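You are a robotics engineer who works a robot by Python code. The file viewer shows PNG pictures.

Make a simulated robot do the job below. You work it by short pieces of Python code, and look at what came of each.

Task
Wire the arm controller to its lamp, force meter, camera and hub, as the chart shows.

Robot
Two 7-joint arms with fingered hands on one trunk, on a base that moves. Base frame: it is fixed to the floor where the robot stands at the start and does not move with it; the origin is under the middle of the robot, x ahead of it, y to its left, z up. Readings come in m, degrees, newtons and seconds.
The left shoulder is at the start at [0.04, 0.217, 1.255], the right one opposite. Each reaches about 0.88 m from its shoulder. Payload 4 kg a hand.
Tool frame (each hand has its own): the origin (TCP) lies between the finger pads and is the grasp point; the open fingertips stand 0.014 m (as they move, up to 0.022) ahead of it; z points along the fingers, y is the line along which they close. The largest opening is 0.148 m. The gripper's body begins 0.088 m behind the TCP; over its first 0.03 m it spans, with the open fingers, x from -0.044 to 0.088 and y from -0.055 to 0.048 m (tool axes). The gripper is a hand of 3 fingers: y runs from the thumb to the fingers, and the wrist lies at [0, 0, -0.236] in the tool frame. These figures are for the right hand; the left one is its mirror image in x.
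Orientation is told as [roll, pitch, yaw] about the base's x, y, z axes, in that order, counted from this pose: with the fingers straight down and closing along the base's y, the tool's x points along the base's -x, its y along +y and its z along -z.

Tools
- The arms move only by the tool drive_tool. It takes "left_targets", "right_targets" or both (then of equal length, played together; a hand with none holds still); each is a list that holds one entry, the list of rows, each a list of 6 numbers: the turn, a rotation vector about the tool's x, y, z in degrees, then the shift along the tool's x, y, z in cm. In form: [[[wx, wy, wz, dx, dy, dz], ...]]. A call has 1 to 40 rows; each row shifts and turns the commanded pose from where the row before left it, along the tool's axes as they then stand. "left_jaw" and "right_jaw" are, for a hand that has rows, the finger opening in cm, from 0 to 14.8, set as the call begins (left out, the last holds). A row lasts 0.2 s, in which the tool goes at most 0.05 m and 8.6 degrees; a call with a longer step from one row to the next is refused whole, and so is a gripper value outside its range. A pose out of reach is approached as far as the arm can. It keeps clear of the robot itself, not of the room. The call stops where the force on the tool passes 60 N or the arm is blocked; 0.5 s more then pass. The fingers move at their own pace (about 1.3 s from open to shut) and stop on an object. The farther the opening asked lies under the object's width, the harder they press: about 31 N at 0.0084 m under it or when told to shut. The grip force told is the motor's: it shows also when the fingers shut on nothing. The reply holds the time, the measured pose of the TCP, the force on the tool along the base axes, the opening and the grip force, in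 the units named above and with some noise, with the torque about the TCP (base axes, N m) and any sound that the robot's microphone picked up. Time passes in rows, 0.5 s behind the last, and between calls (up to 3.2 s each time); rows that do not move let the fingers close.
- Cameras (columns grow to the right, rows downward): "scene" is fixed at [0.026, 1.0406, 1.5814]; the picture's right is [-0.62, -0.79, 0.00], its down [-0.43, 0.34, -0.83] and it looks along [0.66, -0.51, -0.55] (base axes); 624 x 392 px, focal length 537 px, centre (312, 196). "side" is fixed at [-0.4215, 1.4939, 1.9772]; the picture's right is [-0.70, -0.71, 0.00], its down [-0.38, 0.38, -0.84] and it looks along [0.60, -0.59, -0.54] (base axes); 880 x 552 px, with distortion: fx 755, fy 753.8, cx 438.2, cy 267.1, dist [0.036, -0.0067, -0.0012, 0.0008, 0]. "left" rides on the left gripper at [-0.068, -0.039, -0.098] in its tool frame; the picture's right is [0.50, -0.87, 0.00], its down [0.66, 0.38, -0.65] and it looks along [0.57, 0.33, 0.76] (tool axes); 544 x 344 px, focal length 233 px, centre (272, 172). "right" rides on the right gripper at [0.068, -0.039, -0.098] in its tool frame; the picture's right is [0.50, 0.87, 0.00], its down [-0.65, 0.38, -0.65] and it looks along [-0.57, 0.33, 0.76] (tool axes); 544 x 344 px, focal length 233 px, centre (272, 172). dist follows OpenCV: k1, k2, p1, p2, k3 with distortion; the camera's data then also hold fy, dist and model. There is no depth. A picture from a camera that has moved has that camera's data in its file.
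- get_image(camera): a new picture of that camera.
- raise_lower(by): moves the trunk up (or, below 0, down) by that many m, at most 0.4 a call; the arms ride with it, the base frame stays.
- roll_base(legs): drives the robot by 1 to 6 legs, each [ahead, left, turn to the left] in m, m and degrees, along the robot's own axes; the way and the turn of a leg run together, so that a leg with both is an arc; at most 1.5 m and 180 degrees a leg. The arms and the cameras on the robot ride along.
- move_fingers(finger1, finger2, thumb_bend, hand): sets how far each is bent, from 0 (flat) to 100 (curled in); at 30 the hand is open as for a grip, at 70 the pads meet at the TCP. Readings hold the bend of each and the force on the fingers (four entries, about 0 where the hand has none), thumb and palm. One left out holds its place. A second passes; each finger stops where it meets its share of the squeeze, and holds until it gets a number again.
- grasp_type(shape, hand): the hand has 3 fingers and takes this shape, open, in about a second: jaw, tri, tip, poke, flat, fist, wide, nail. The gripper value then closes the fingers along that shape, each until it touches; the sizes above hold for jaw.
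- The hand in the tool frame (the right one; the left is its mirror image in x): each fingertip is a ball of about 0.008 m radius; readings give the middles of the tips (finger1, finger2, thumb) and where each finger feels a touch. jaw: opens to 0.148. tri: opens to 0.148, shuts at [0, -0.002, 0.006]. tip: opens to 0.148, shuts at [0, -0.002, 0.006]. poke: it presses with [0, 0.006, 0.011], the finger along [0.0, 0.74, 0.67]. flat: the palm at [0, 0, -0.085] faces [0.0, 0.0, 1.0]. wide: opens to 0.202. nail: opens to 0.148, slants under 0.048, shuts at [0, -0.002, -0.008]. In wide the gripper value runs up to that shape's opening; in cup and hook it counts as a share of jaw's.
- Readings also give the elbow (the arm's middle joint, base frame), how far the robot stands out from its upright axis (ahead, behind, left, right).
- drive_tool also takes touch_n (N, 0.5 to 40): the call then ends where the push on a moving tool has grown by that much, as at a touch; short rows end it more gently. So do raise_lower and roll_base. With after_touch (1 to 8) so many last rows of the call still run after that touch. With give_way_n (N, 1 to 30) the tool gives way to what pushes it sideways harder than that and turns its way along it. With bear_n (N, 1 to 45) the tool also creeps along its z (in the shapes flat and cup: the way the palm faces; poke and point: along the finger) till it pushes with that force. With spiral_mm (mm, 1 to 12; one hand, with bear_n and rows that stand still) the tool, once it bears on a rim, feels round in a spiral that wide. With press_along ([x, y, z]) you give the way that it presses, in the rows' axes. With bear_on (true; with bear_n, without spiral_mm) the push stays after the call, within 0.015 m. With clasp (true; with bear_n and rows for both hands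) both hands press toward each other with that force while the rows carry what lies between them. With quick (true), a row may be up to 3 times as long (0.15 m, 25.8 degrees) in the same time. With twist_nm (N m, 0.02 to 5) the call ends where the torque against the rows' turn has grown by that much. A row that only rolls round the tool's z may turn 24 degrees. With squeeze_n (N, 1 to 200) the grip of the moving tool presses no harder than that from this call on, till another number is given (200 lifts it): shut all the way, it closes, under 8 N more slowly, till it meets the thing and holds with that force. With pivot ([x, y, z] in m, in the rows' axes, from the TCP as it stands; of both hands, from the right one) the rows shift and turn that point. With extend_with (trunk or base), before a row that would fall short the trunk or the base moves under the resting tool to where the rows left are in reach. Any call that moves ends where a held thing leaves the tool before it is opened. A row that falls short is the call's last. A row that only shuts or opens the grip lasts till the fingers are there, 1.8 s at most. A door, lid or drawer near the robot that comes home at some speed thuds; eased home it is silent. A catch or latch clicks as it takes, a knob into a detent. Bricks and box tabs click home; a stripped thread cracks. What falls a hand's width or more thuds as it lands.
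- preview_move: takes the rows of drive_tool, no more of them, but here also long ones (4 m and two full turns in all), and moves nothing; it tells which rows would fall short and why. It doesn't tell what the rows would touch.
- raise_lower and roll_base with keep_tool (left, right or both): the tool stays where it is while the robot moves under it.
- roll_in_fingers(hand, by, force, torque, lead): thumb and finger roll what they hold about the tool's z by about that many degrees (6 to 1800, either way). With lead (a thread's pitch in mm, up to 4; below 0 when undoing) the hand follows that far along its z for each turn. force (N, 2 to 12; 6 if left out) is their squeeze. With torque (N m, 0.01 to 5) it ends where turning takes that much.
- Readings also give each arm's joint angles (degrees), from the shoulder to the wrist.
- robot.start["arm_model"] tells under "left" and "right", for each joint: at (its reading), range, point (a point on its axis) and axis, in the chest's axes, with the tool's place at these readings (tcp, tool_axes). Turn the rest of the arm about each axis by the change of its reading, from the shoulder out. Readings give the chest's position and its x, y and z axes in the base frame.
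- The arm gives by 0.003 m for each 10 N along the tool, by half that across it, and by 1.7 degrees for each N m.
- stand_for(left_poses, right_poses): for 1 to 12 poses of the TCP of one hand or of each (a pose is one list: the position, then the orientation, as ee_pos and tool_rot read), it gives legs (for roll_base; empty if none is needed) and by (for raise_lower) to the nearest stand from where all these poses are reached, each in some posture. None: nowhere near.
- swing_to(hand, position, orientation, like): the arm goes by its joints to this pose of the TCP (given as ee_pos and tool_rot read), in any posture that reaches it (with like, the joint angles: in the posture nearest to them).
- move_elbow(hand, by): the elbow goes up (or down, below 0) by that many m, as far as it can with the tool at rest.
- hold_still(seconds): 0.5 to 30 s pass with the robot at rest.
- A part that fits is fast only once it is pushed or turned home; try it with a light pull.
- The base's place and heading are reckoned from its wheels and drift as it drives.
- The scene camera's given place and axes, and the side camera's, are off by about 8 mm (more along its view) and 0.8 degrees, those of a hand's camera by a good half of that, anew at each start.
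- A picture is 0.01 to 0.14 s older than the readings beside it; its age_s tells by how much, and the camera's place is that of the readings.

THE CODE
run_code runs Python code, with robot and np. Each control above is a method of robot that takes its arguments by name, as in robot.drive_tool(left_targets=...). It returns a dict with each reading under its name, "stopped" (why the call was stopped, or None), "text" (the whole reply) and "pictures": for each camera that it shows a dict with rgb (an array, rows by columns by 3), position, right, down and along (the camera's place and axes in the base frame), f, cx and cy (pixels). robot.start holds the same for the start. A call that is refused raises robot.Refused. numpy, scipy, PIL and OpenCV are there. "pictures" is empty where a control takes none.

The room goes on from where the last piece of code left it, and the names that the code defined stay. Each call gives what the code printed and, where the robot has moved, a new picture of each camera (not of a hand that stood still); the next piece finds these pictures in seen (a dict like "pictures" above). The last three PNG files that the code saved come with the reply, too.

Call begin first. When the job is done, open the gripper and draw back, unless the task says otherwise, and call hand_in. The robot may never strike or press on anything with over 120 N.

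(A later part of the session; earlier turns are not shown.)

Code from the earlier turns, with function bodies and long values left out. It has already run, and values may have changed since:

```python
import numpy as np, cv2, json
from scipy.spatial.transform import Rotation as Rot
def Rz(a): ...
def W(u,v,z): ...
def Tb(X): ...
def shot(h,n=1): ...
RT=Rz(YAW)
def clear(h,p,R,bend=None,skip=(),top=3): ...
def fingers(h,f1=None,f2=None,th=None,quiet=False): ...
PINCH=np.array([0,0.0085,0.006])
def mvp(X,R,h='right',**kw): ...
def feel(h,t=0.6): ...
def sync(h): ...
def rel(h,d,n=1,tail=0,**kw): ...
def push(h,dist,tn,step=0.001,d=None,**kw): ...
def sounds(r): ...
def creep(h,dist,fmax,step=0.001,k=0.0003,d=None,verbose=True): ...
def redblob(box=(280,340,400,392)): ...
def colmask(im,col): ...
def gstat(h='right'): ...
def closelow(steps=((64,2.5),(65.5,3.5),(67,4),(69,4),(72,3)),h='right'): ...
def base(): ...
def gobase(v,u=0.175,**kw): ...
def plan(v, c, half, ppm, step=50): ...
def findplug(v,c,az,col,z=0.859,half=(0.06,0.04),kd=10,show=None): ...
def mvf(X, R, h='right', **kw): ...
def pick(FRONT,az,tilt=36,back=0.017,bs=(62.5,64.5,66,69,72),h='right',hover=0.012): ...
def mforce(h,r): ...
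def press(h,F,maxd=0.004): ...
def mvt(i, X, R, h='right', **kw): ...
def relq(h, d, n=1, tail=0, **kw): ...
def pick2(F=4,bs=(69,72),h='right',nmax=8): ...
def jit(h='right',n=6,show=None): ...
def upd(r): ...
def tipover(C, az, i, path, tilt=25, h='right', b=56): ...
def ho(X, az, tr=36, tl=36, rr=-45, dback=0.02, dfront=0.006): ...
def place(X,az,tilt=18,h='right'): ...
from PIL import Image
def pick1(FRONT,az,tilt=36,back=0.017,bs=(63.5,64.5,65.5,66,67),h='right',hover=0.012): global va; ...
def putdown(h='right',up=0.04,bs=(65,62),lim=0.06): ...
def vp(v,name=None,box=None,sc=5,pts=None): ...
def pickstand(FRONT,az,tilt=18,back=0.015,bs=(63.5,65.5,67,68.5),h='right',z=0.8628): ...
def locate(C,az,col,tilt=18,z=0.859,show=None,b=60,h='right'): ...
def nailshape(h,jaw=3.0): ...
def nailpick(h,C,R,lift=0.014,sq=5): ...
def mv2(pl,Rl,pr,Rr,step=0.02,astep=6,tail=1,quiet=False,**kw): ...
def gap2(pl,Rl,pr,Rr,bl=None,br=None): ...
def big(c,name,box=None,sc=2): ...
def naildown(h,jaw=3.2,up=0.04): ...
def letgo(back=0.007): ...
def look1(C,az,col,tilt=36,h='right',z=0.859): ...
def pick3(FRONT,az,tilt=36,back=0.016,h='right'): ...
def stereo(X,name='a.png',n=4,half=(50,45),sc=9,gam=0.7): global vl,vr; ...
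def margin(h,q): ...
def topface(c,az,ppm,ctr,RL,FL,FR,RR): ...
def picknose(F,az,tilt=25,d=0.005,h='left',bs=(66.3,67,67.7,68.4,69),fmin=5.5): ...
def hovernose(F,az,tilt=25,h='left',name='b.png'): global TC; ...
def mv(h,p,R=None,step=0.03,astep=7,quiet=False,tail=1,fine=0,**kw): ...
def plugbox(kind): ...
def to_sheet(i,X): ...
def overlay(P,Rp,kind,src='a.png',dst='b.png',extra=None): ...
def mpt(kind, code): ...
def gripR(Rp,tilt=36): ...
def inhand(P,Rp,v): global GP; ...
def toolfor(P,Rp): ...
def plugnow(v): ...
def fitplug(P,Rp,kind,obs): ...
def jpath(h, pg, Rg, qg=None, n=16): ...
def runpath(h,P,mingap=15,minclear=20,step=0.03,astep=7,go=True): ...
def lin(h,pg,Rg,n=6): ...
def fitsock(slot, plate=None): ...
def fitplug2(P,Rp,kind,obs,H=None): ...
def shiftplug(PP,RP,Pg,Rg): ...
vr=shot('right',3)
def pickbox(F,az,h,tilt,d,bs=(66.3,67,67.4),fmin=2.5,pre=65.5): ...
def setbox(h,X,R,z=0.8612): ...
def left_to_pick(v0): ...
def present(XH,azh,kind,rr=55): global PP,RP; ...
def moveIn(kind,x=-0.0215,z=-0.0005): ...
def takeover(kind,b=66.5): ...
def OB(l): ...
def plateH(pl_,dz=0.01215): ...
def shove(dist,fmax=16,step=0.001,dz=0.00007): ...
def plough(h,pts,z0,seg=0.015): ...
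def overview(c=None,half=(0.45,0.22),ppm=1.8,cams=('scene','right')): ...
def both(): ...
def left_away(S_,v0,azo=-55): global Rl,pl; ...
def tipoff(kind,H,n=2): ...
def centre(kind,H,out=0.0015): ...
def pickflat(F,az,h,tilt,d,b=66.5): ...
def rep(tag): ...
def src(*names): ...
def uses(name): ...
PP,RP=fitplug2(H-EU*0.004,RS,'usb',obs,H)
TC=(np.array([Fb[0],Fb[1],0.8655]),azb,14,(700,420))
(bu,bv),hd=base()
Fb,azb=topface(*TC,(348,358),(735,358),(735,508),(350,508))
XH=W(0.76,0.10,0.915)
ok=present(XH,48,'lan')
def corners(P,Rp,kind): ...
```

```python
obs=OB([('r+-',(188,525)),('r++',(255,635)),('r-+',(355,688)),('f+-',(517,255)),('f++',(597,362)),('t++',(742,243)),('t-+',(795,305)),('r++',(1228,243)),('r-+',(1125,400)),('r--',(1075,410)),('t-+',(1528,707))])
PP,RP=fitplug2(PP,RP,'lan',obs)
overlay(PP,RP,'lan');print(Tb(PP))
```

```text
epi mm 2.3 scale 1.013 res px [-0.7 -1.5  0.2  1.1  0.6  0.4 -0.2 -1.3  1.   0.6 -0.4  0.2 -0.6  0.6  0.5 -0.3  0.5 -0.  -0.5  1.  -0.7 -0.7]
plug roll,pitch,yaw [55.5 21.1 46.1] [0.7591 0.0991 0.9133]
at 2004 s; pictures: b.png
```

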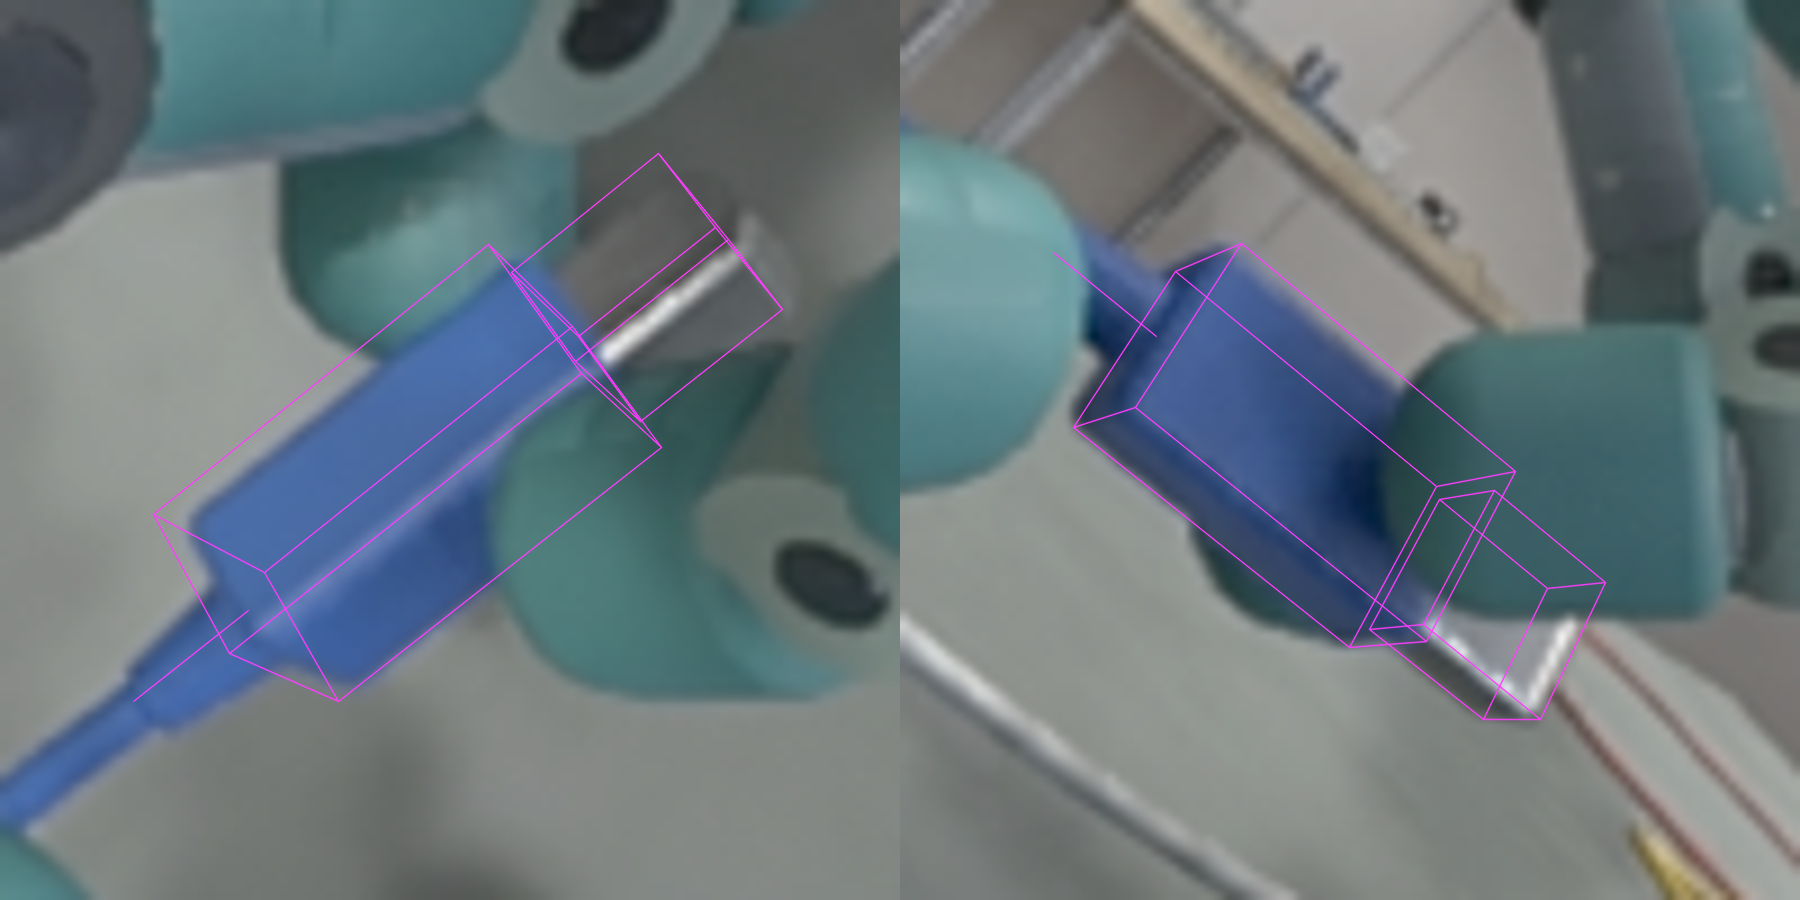

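```python
print(Rot.from_matrix(RT.T@RP).as_euler('xyz',degrees=True).round(1))
moveIn('lan',x=-0.0225,z=0.0003)
```

```text
[57.5 -3.8 48.5]
gap 7
right t 2007.9 uvz [0.7536 0.0782 0.9189] F [0.4 0.  0.4] err mm [ 1.  -0.6  1.4] deg [ 0.  -0.  -0.1] stop None
  ff [3.9, 3.9] tips [[-12.0, 6.3, 6.3], [12.2, 6.0, 6.8]] contact dz mm [-4.5  3.3]
  ff [0.0, 0.0] tips [[19.9, 11.0, 5.6], [-19.7, 12.5, 6.4]]
at 2008 s; pictures: scene, right, side, a.png, b.png
```

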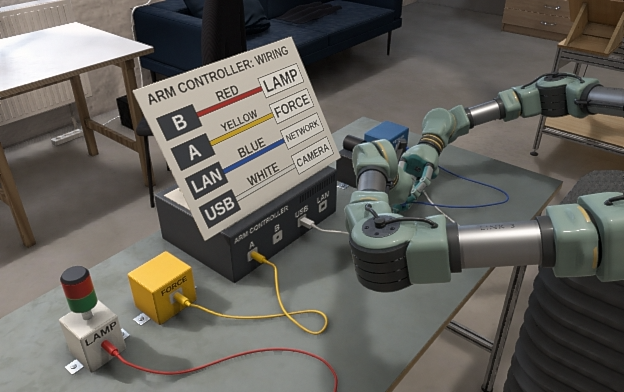

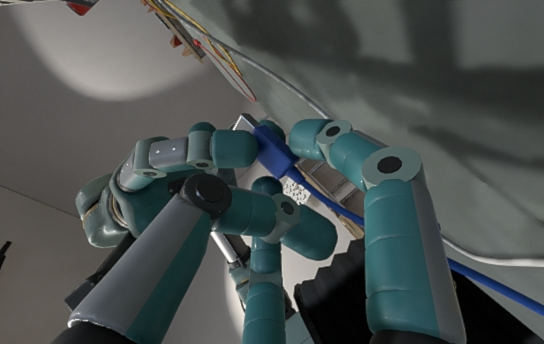

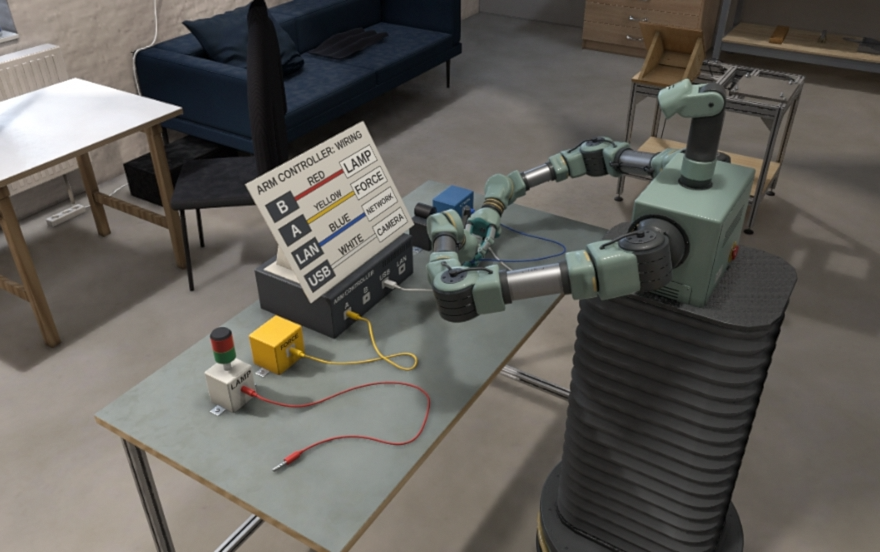

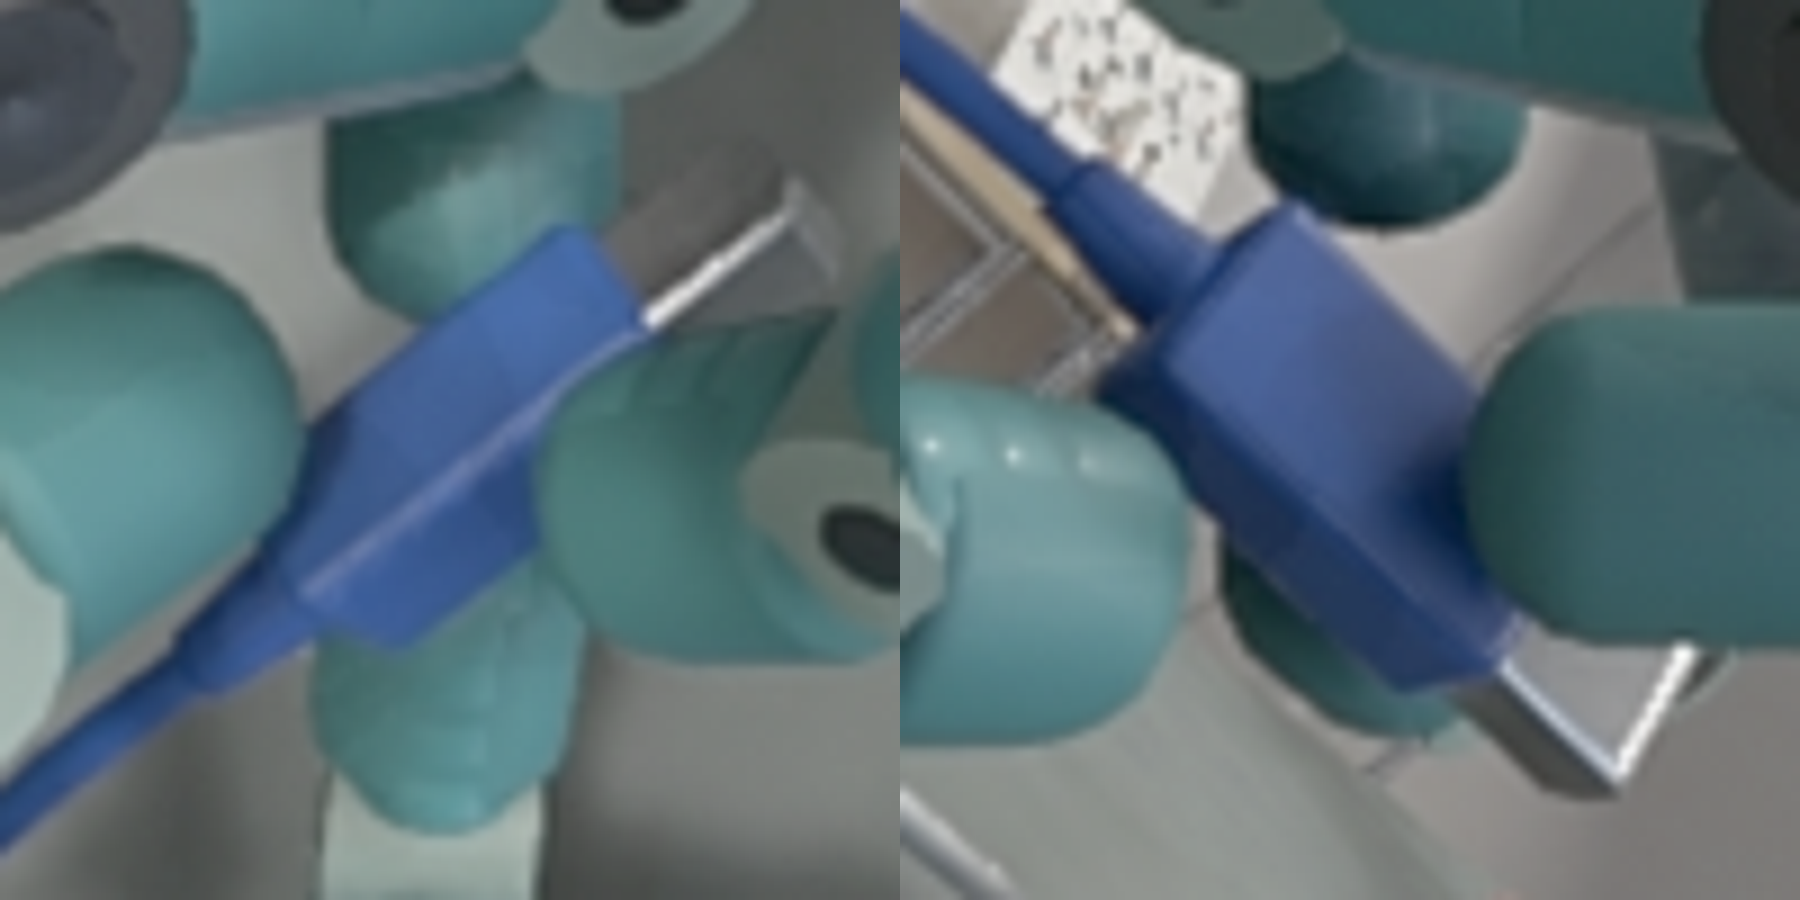

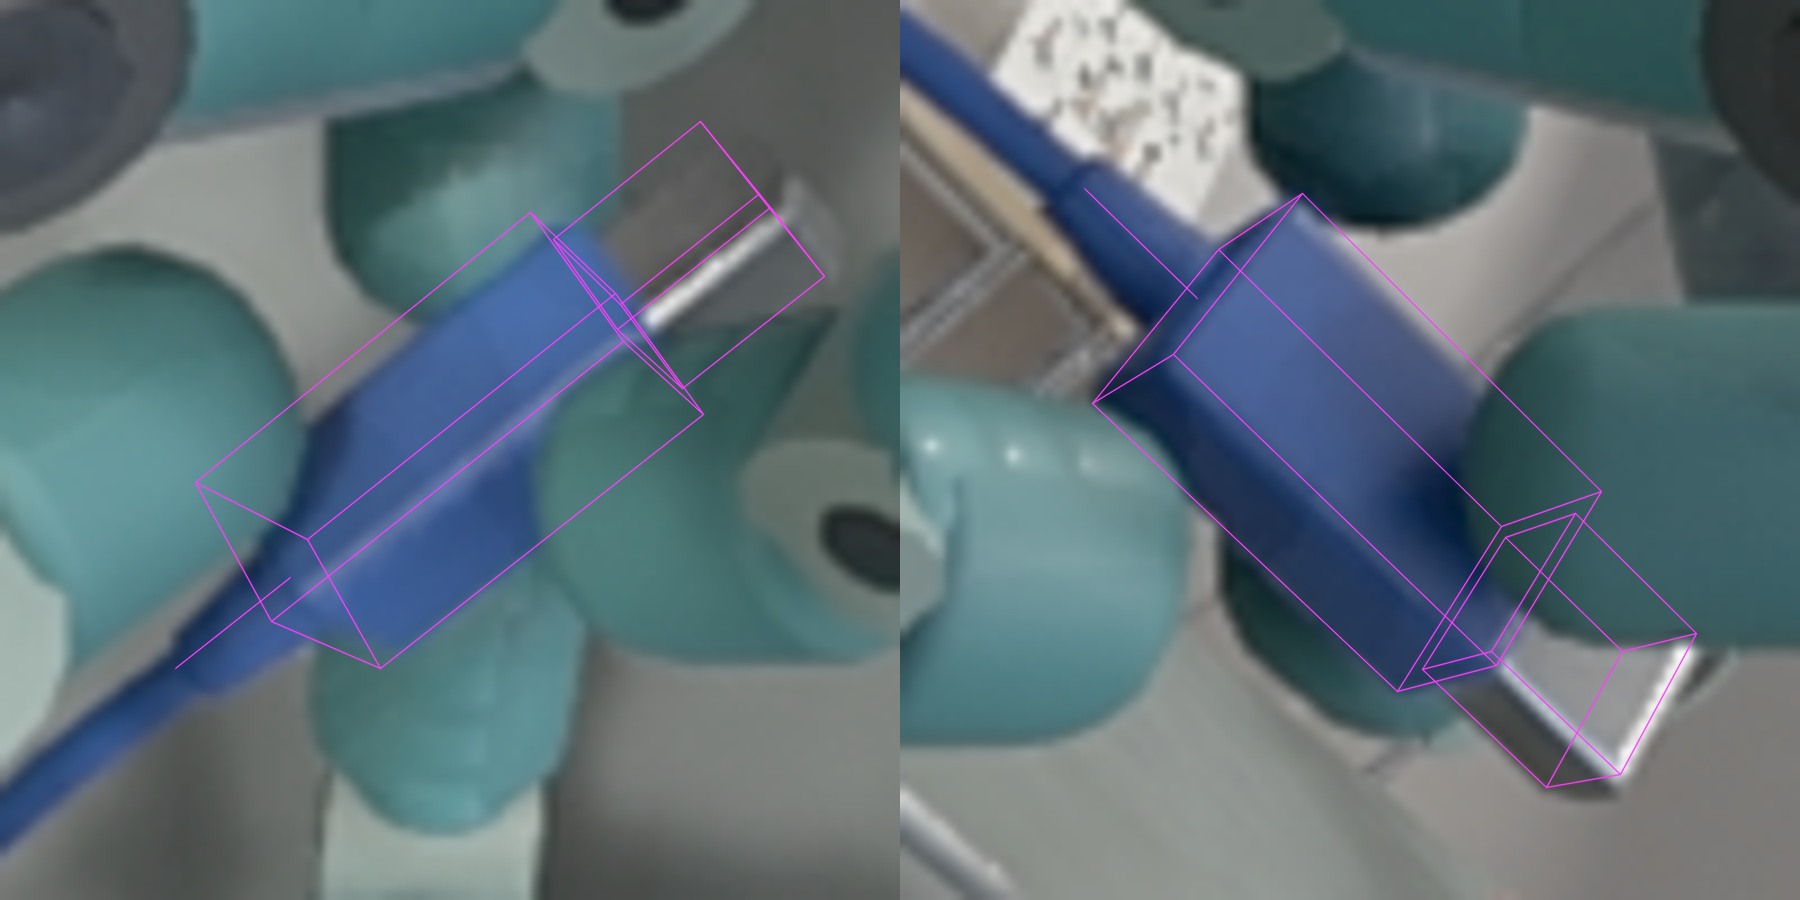

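```python
obs=OB([('r++',(300,600)),('r-+',(400,655)),('f+-',(568,222)),('f++',(645,330)),('t++',(785,210)),('t-+',(838,275)),('r++',(1297,200)),('r-+',(1165,355)),('r--',(1095,385)),('f-+',(1495,672)),('f--',(1402,695)),('t-+',(1615,778)),('t++',(1690,645))])
PP,RP=fitplug2(PP,RP,'lan',obs)
inhand(PP,RP,vr)
```

```text
epi mm 1.4 scale 1.025 res px [-0.6  0.8 -0.4  0.2 -0.5 -1.7  1.   0.4  0.6  0.2 -0.1  0.5  0.7 -0.1  0.8 -0.1  0.1  1.9 -0.2 -0.1 -0.4  0.1 -0.8 -0.5 -0.5 -0.9]
plug roll,pitch,yaw [55.8 21.3 44.7] plug in nominal grip frame: pinch at mm [-22.9   0.1   2.4] turn deg [ 0.4 -0.5 -1.2]
at 2008 s; pictures: none, as the robot has not moved
```

```python
rel('right',RP@[0.0002,0,-0.0016],2,tail=2)
v_=shot('right',2);p,R=v_['tool'];print((RP.T@(p+R@PINCH-PP)*1000).round(1))
ok=takeover('lan',66.5);print(ok)
overlay(PP,RP,'lan')
```

```text
[-22.2   0.5  -0.3]
  ff [0.3, 0.0] tips [[16.7, 9.7, 5.4], [-16.5, 9.8, 6.0]] 
L [1.4, 0.8]  ff [4.8, 4.5] tips [[13.6, 7.1, 4.0], [-12.7, 7.4, 5.7]] contact dz mm [ 3.5 -3.4]
L [1.7, 1.5]  ff [4.9, 4.3] tips [[13.6, 7.1, 4.0], [-12.7, 7.4, 5.7]] contact dz mm [ 3.9 -4.2]
  ff [4.6, 4.5] tips [[13.6, 7.1, 4.0], [-12.7, 7.4, 5.7]] contact dz mm [ 3.5 -4. ]
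  ff [4.6, 4.4] tips [[13.6, 7.1, 4.0], [-12.7, 7.4, 5.7]] contact dz mm [ 3.1 -4. ]
True
at 2015 s; pictures: scene, side, a.png, b.png
```

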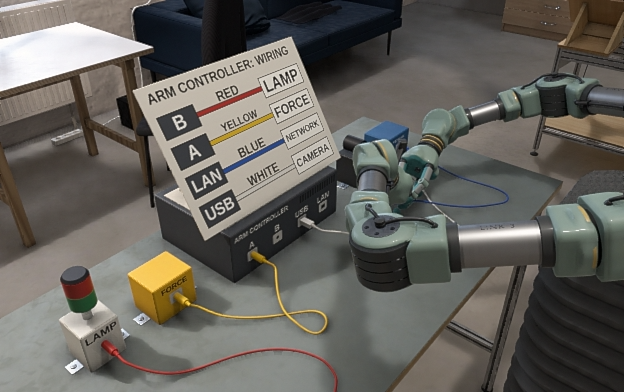

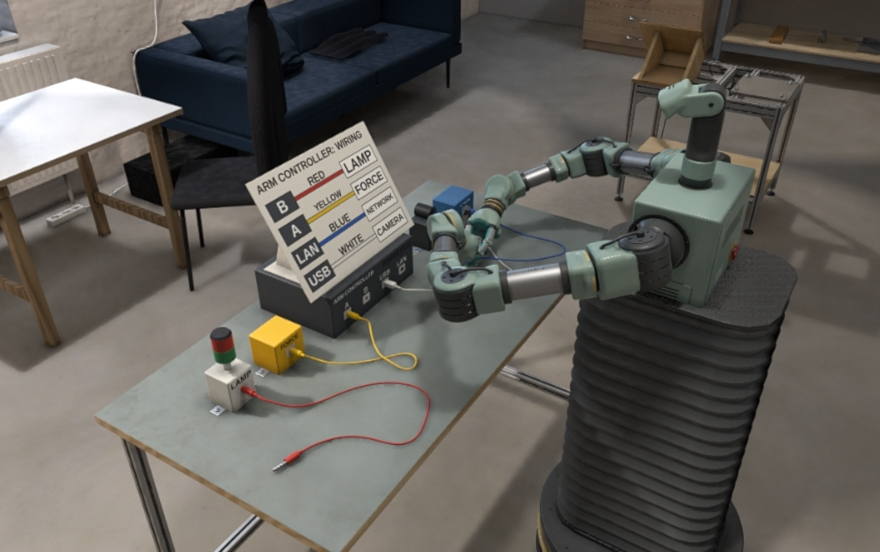

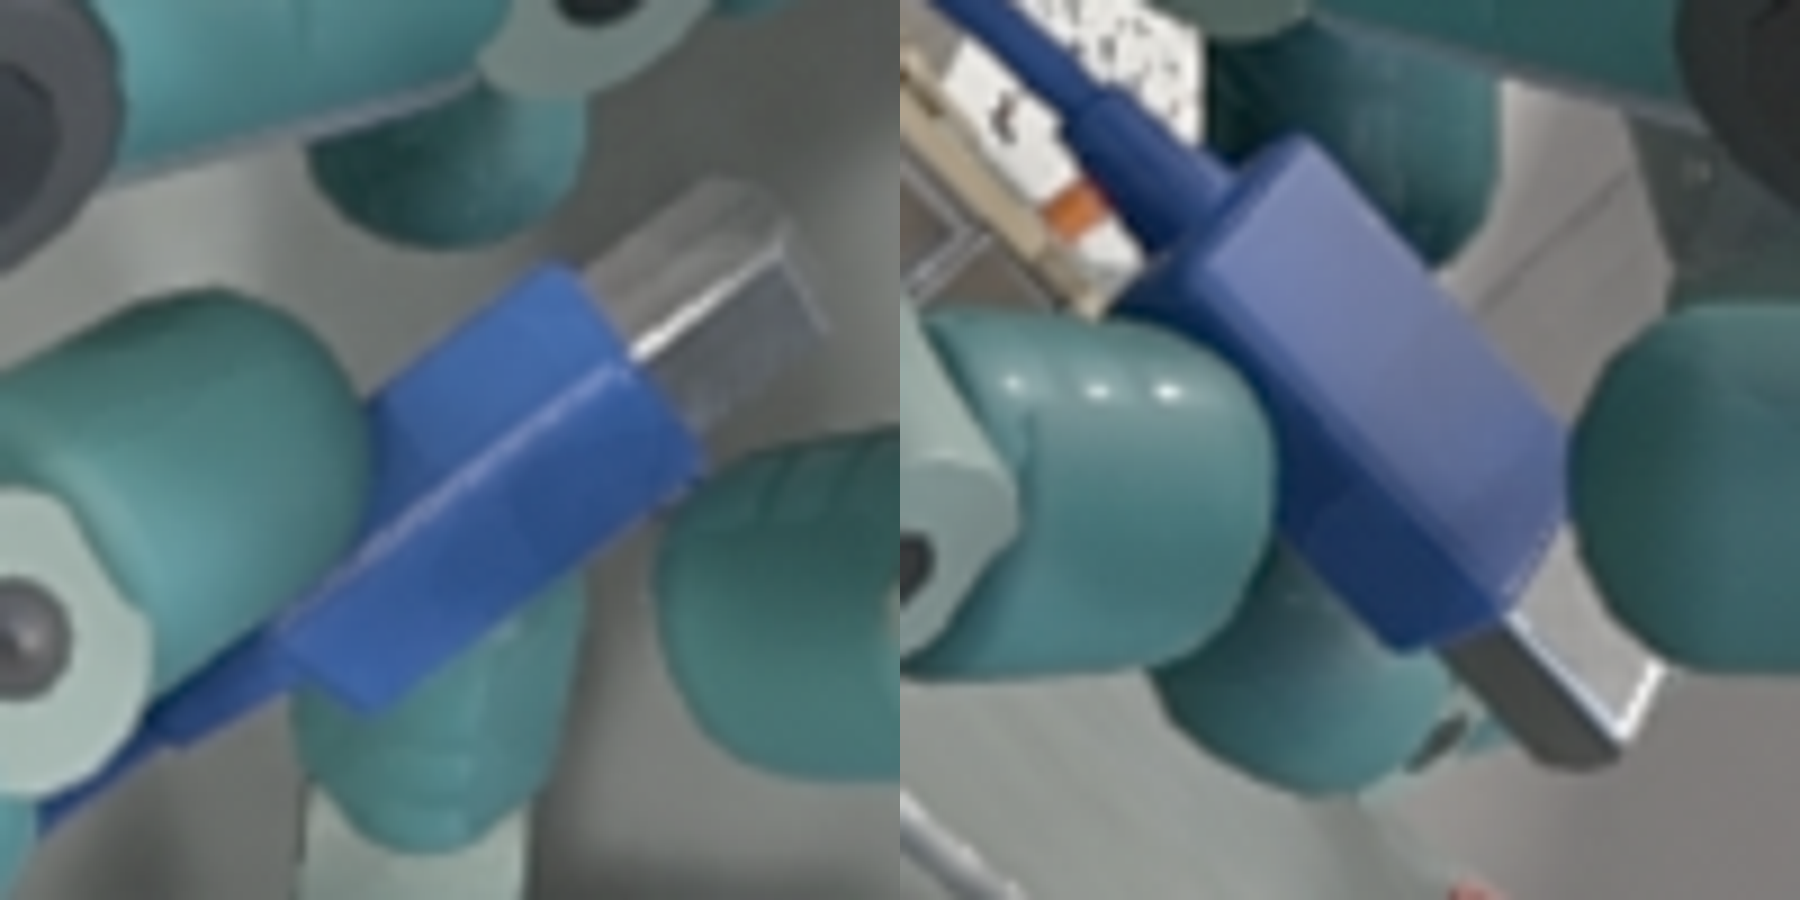

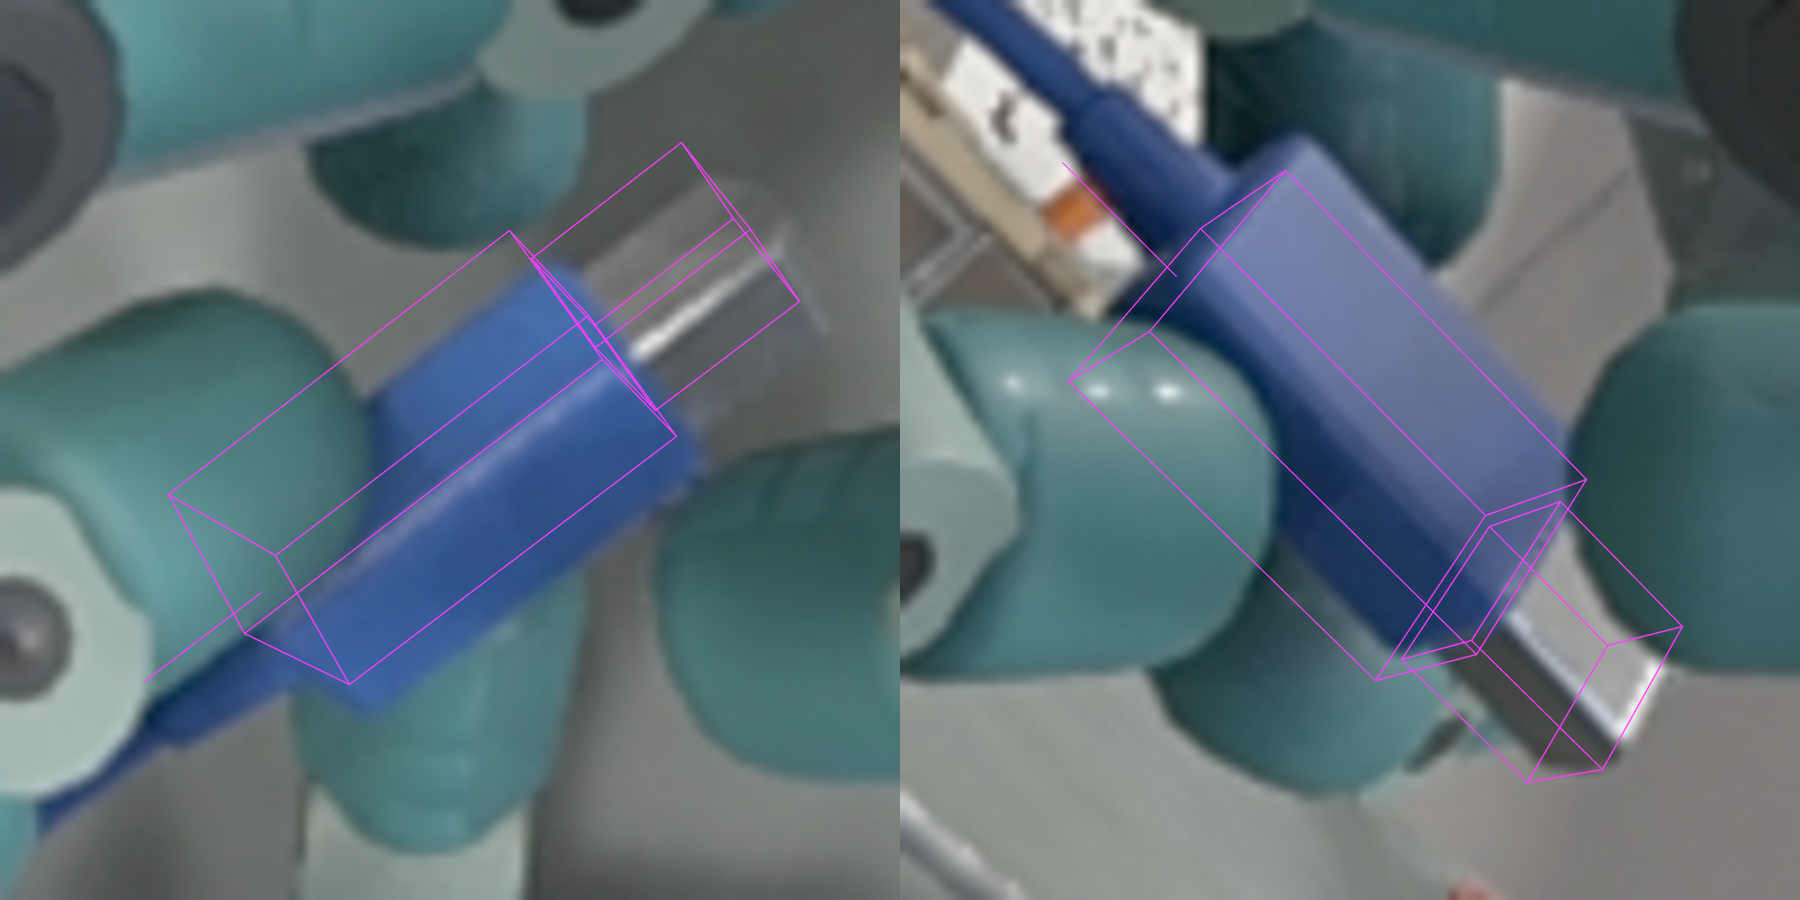

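```python
obs=OB([('f+-',(552,258)),('f++',(625,368)),('f-+',(707,462)),('r-+',(370,718)),('r++',(275,642)),('t++',(778,243)),('t-+',(832,330)),('r++',(1305,130)),('r-+',(1192,268)),('f-+',(1505,612)),('f--',(1405,657)),('t-+',(1620,738))])
PP,RP=fitplug2(PP,RP,'lan',obs)
inhand(PP,RP,vr)
SL=W(0.893,0.196,0.896)
ok=left_away(SL,bv+0.04,-58);print(ok)
```

```text
epi mm 2.1 scale 1.022 res px [-0.4 -1.1  1.1 -0.3  0.7  0.3  0.5  0.  -1.   0.2 -0.4  0.6 -0.5  0.5  0.8  0.3 -0.3  0.5  0.4  0.3 -0.9 -0.1 -0.1 -0.9]
plug roll,pitch,yaw [49.  19.9 44.1] plug in nominal grip frame: pinch at mm [-22.   -0.4  -3.3] turn deg [-6.1  0.2 -3.1]
  ff [4.6, 4.4] tips [[13.6, 7.1, 4.0], [-12.7, 7.4, 5.7]] contact dz mm [ 3.9 -3.6]
gap 104 clear ('table/f2', 113.7) 12 rows; every row is in reach
at [0.6877 0.3941 1.0487] err [-2.3 -1.8 -1.3] [85.4, 72.4, -76.0, 93.9, -82.4, 92.2, -146.1]
goal joints [ 54.  78. -51. 111. -82.  57.  70.] 0.0
gap 265 clear ('table/f1', 152.9) 48 rows; every row is in reach
at [0.7004 0.3551 1.03  ] err [ 0.4 -0.8 -0. ] [76.1, 80.2, -76.9, 112.6, -75.9, 49.7, 69.0]
left bend [61.0, 61.0, 45.0] ff [0.1, 0.1, 0.1, 0.0, 0.0, 0.1] gf 0.0 tips [[-20.9, 11.3, 5.9], [21.0, 12.1, 5.9], [-0.5, -53.8, 6.1]] F [ 0.1  0.2 -0.3]
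left bend [45.0, 100.0, 40.0] ff [0.1, 0.0, 0.0, 0.0, 0.0, 0.0] gf 0.1 tips [[-47.2, 27.4, 6.0], [-17.7, -10.8, -44.8], [0.3, -41.9, -1.0]] F [-0.2  0.1  0. ]
  ff [4.7, 4.4] tips [[13.6, 7.1, 4.0], [-12.7, 7.4, 5.7]] contact dz mm [ 3.4 -4.6]
True
at 2038 s; pictures: scene, left, side
```

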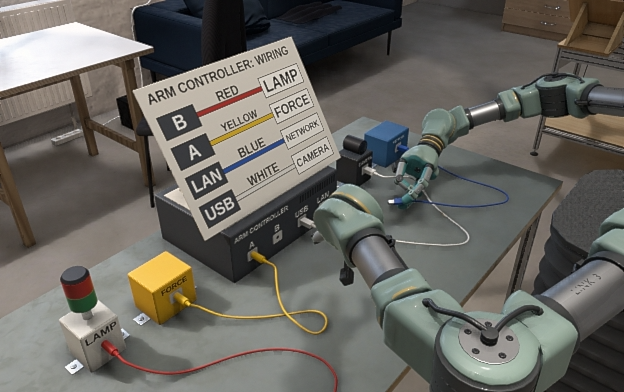

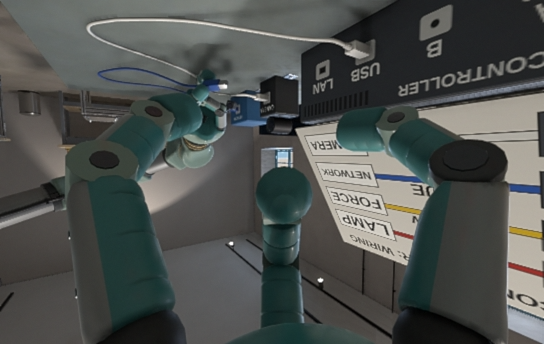

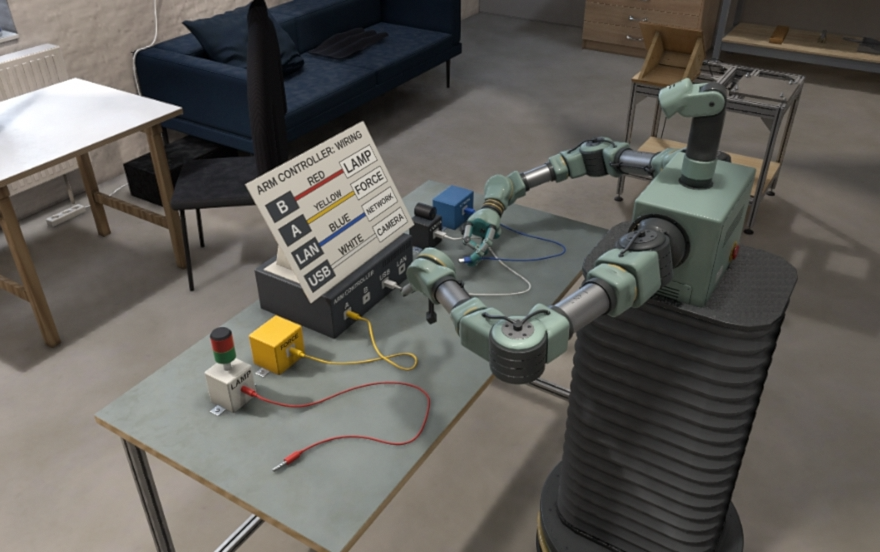

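```python
sync('right')
p,R=toolfor(W(0.795,0.125,0.905),RT@Rz(15))
ok=runpath('right',lin('right',p,R,10),step=0.008,astep=3);gstat()
if ok:
    Xp=p+R@PINCH;Xp[2]=0.868
    print(clear('right',Xp-R@PINCH,R))
    mvp(Xp,R,'right',step=0.005,tail=2,touch_n=2);gstat()
    v_=shot('right',3);vp(v_,'a.png',box=(150,50,400,250),sc=4)
```

```text
gap 200 clear ('plugC/cam', 24.4) 30 rows; every row is in reach
at [0.7771 0.1198 0.9123] err [-0.2  0.9  0.7] [117.5, -6.2, -146.5, 101.5, 51.5, -30.5, -43.4]
  ff [4.5, 4.4] tips [[13.6, 7.1, 4.0], [-12.7, 7.4, 5.7]] contact dz mm [ 0.3 -0.2]
[('table/f1', 8.8), ('table/f2', 10.9), ('table/th', 37.4)]
right t 2047.0 uvz [0.778  0.1186 0.8775] F [-0.5  0.   0.2] err mm [ 0.7 -0.4 -0.3] deg [-0.1  0.   0. ] stop None
  ff [4.3, 4.4] tips [[13.6, 7.1, 4.0], [-12.7, 7.4, 5.7]] contact dz mm [-0.3 -0.8]
at 2047 s; pictures: scene, right, side, a.png
```

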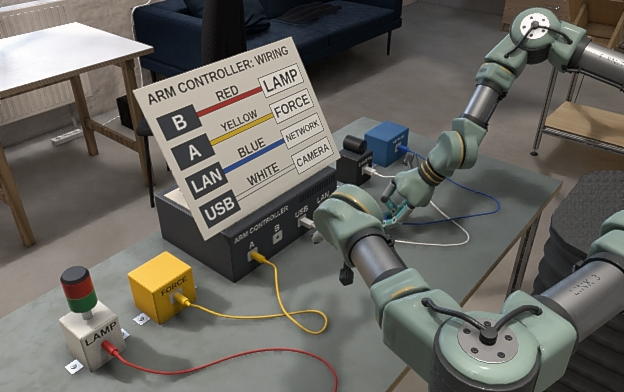

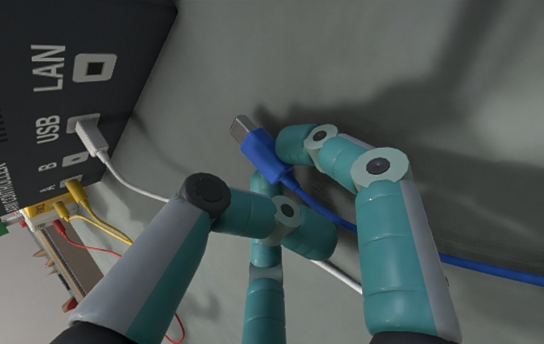

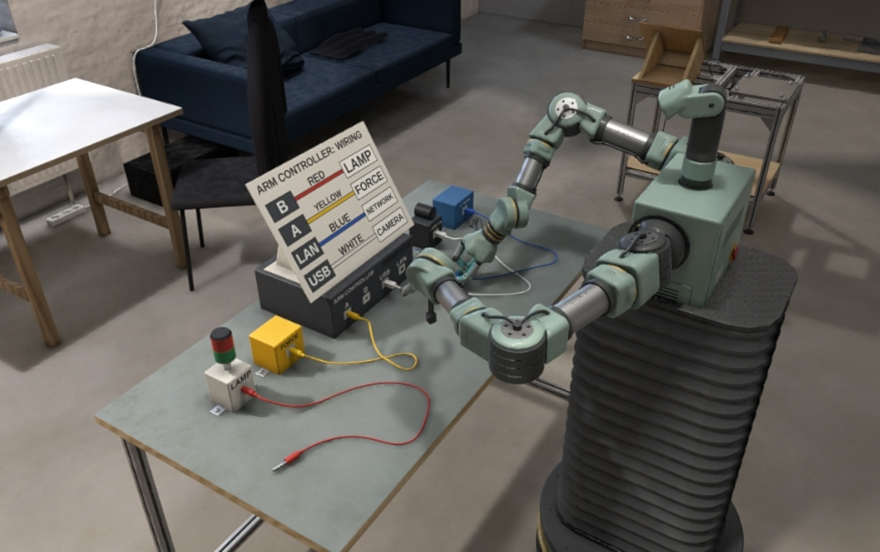

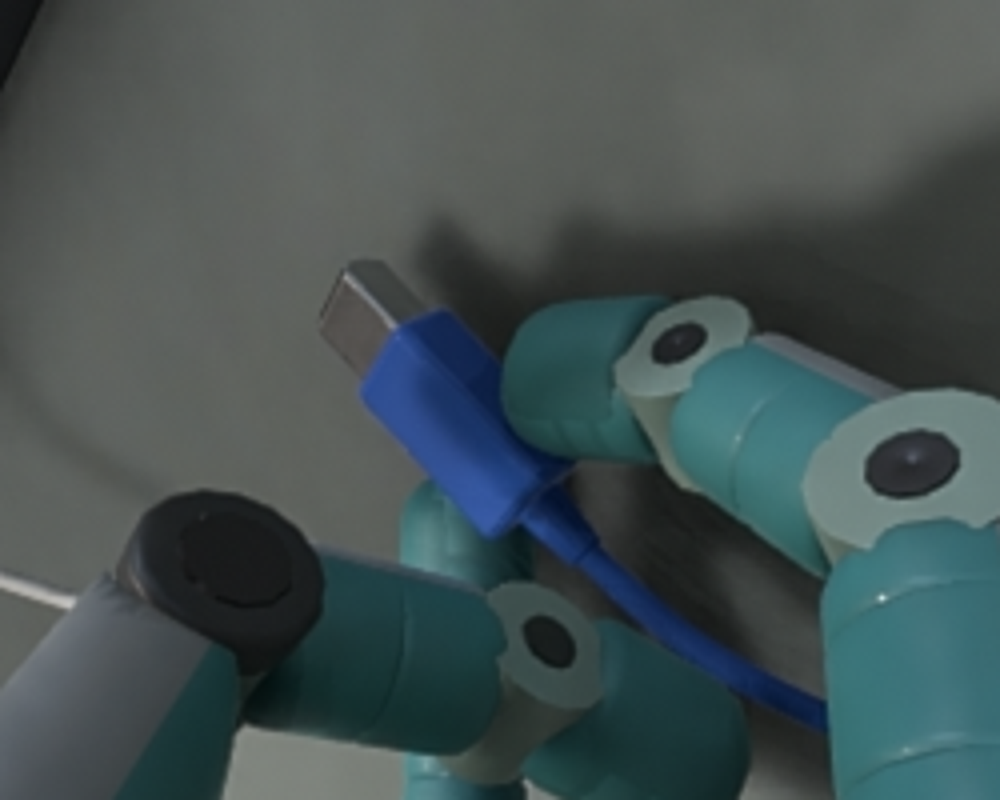

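```python
fingers('right',69,69);feel('right',1.0);gstat()
v2=shot('right',3)
Image.fromarray(np.hstack([vp(v_),vp(v2)])).save('a.png')
```

```text
right bend [63.0, 66.0, 100.0] ff [7.7, 7.5, 0.1, 0.1, 0.1, 0.0] tips [[13.7, 10.0, 11.0], [-12.2, 2.0, 9.1], [0.0, 28.0, -38.4]] F [-0.2, 0.0, 1.0] None
  ff [7.5, 7.5] tips [[12.8, 11.3, 11.1], [-12.3, 0.8, 9.3]] contact dz mm [ 2.  -2.6]
at 2049 s; pictures: scene, right, side, a.png
```

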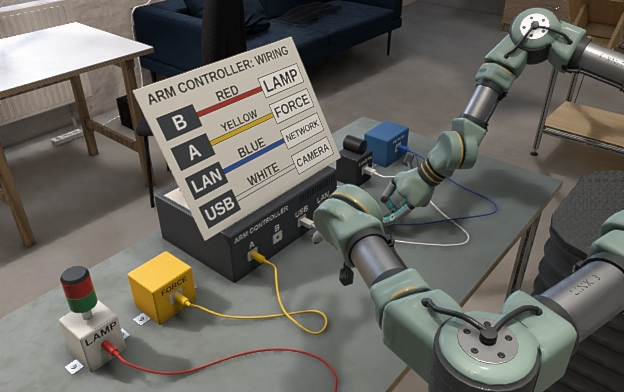

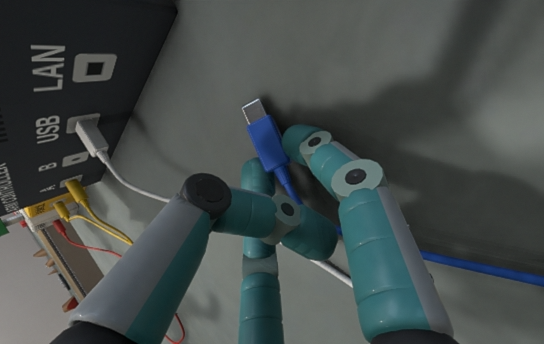

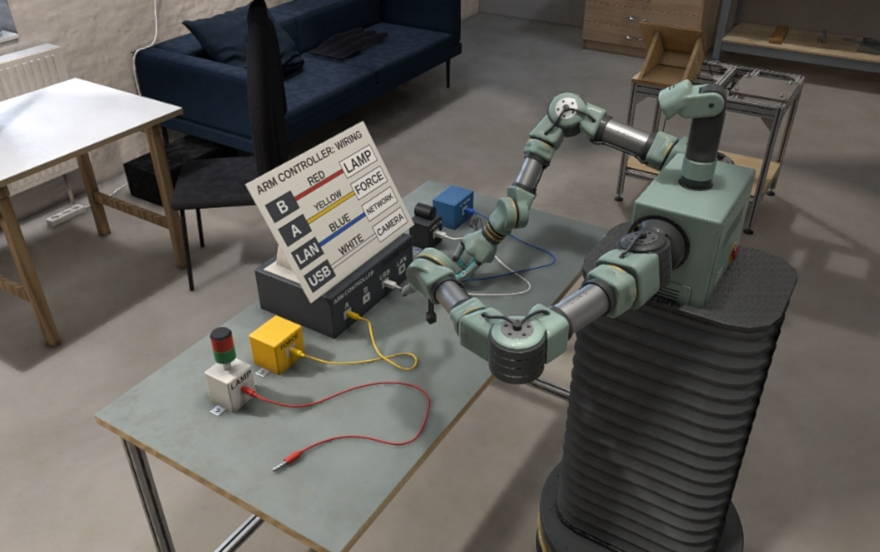

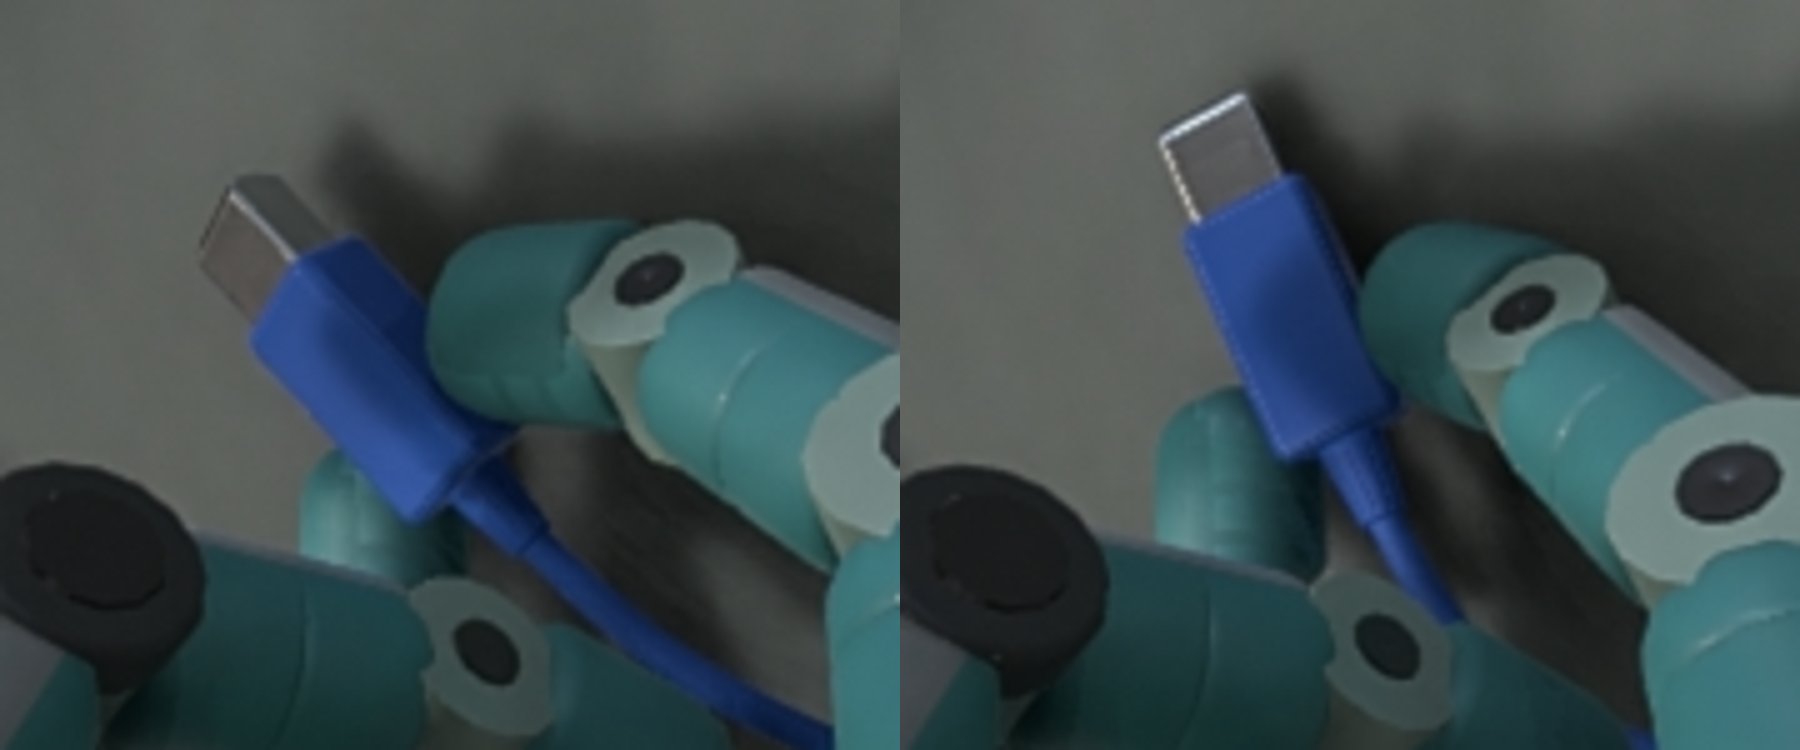

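```python
fingers('right',66.6,66.6);feel('right',1.0);gstat()
v2=shot('right',3)
Image.fromarray(np.hstack([vp(v_),vp(v2)])).save('a.png')
```

```text
right bend [65.0, 65.0, 100.0] ff [0.1, 0.1, 0.1, 0.1, 0.0, 0.0] tips [[15.0, 7.8, 5.6], [-14.8, 8.8, 5.5], [0.0, 28.0, -38.4]] F [-0.4, -0.4, 0.7] None
  ff [0.1, 0.1] tips [[13.7, 8.4, 6.3], [-13.2, 7.8, 7.1]]
at 2051 s; pictures: scene, right, side, a.png
```

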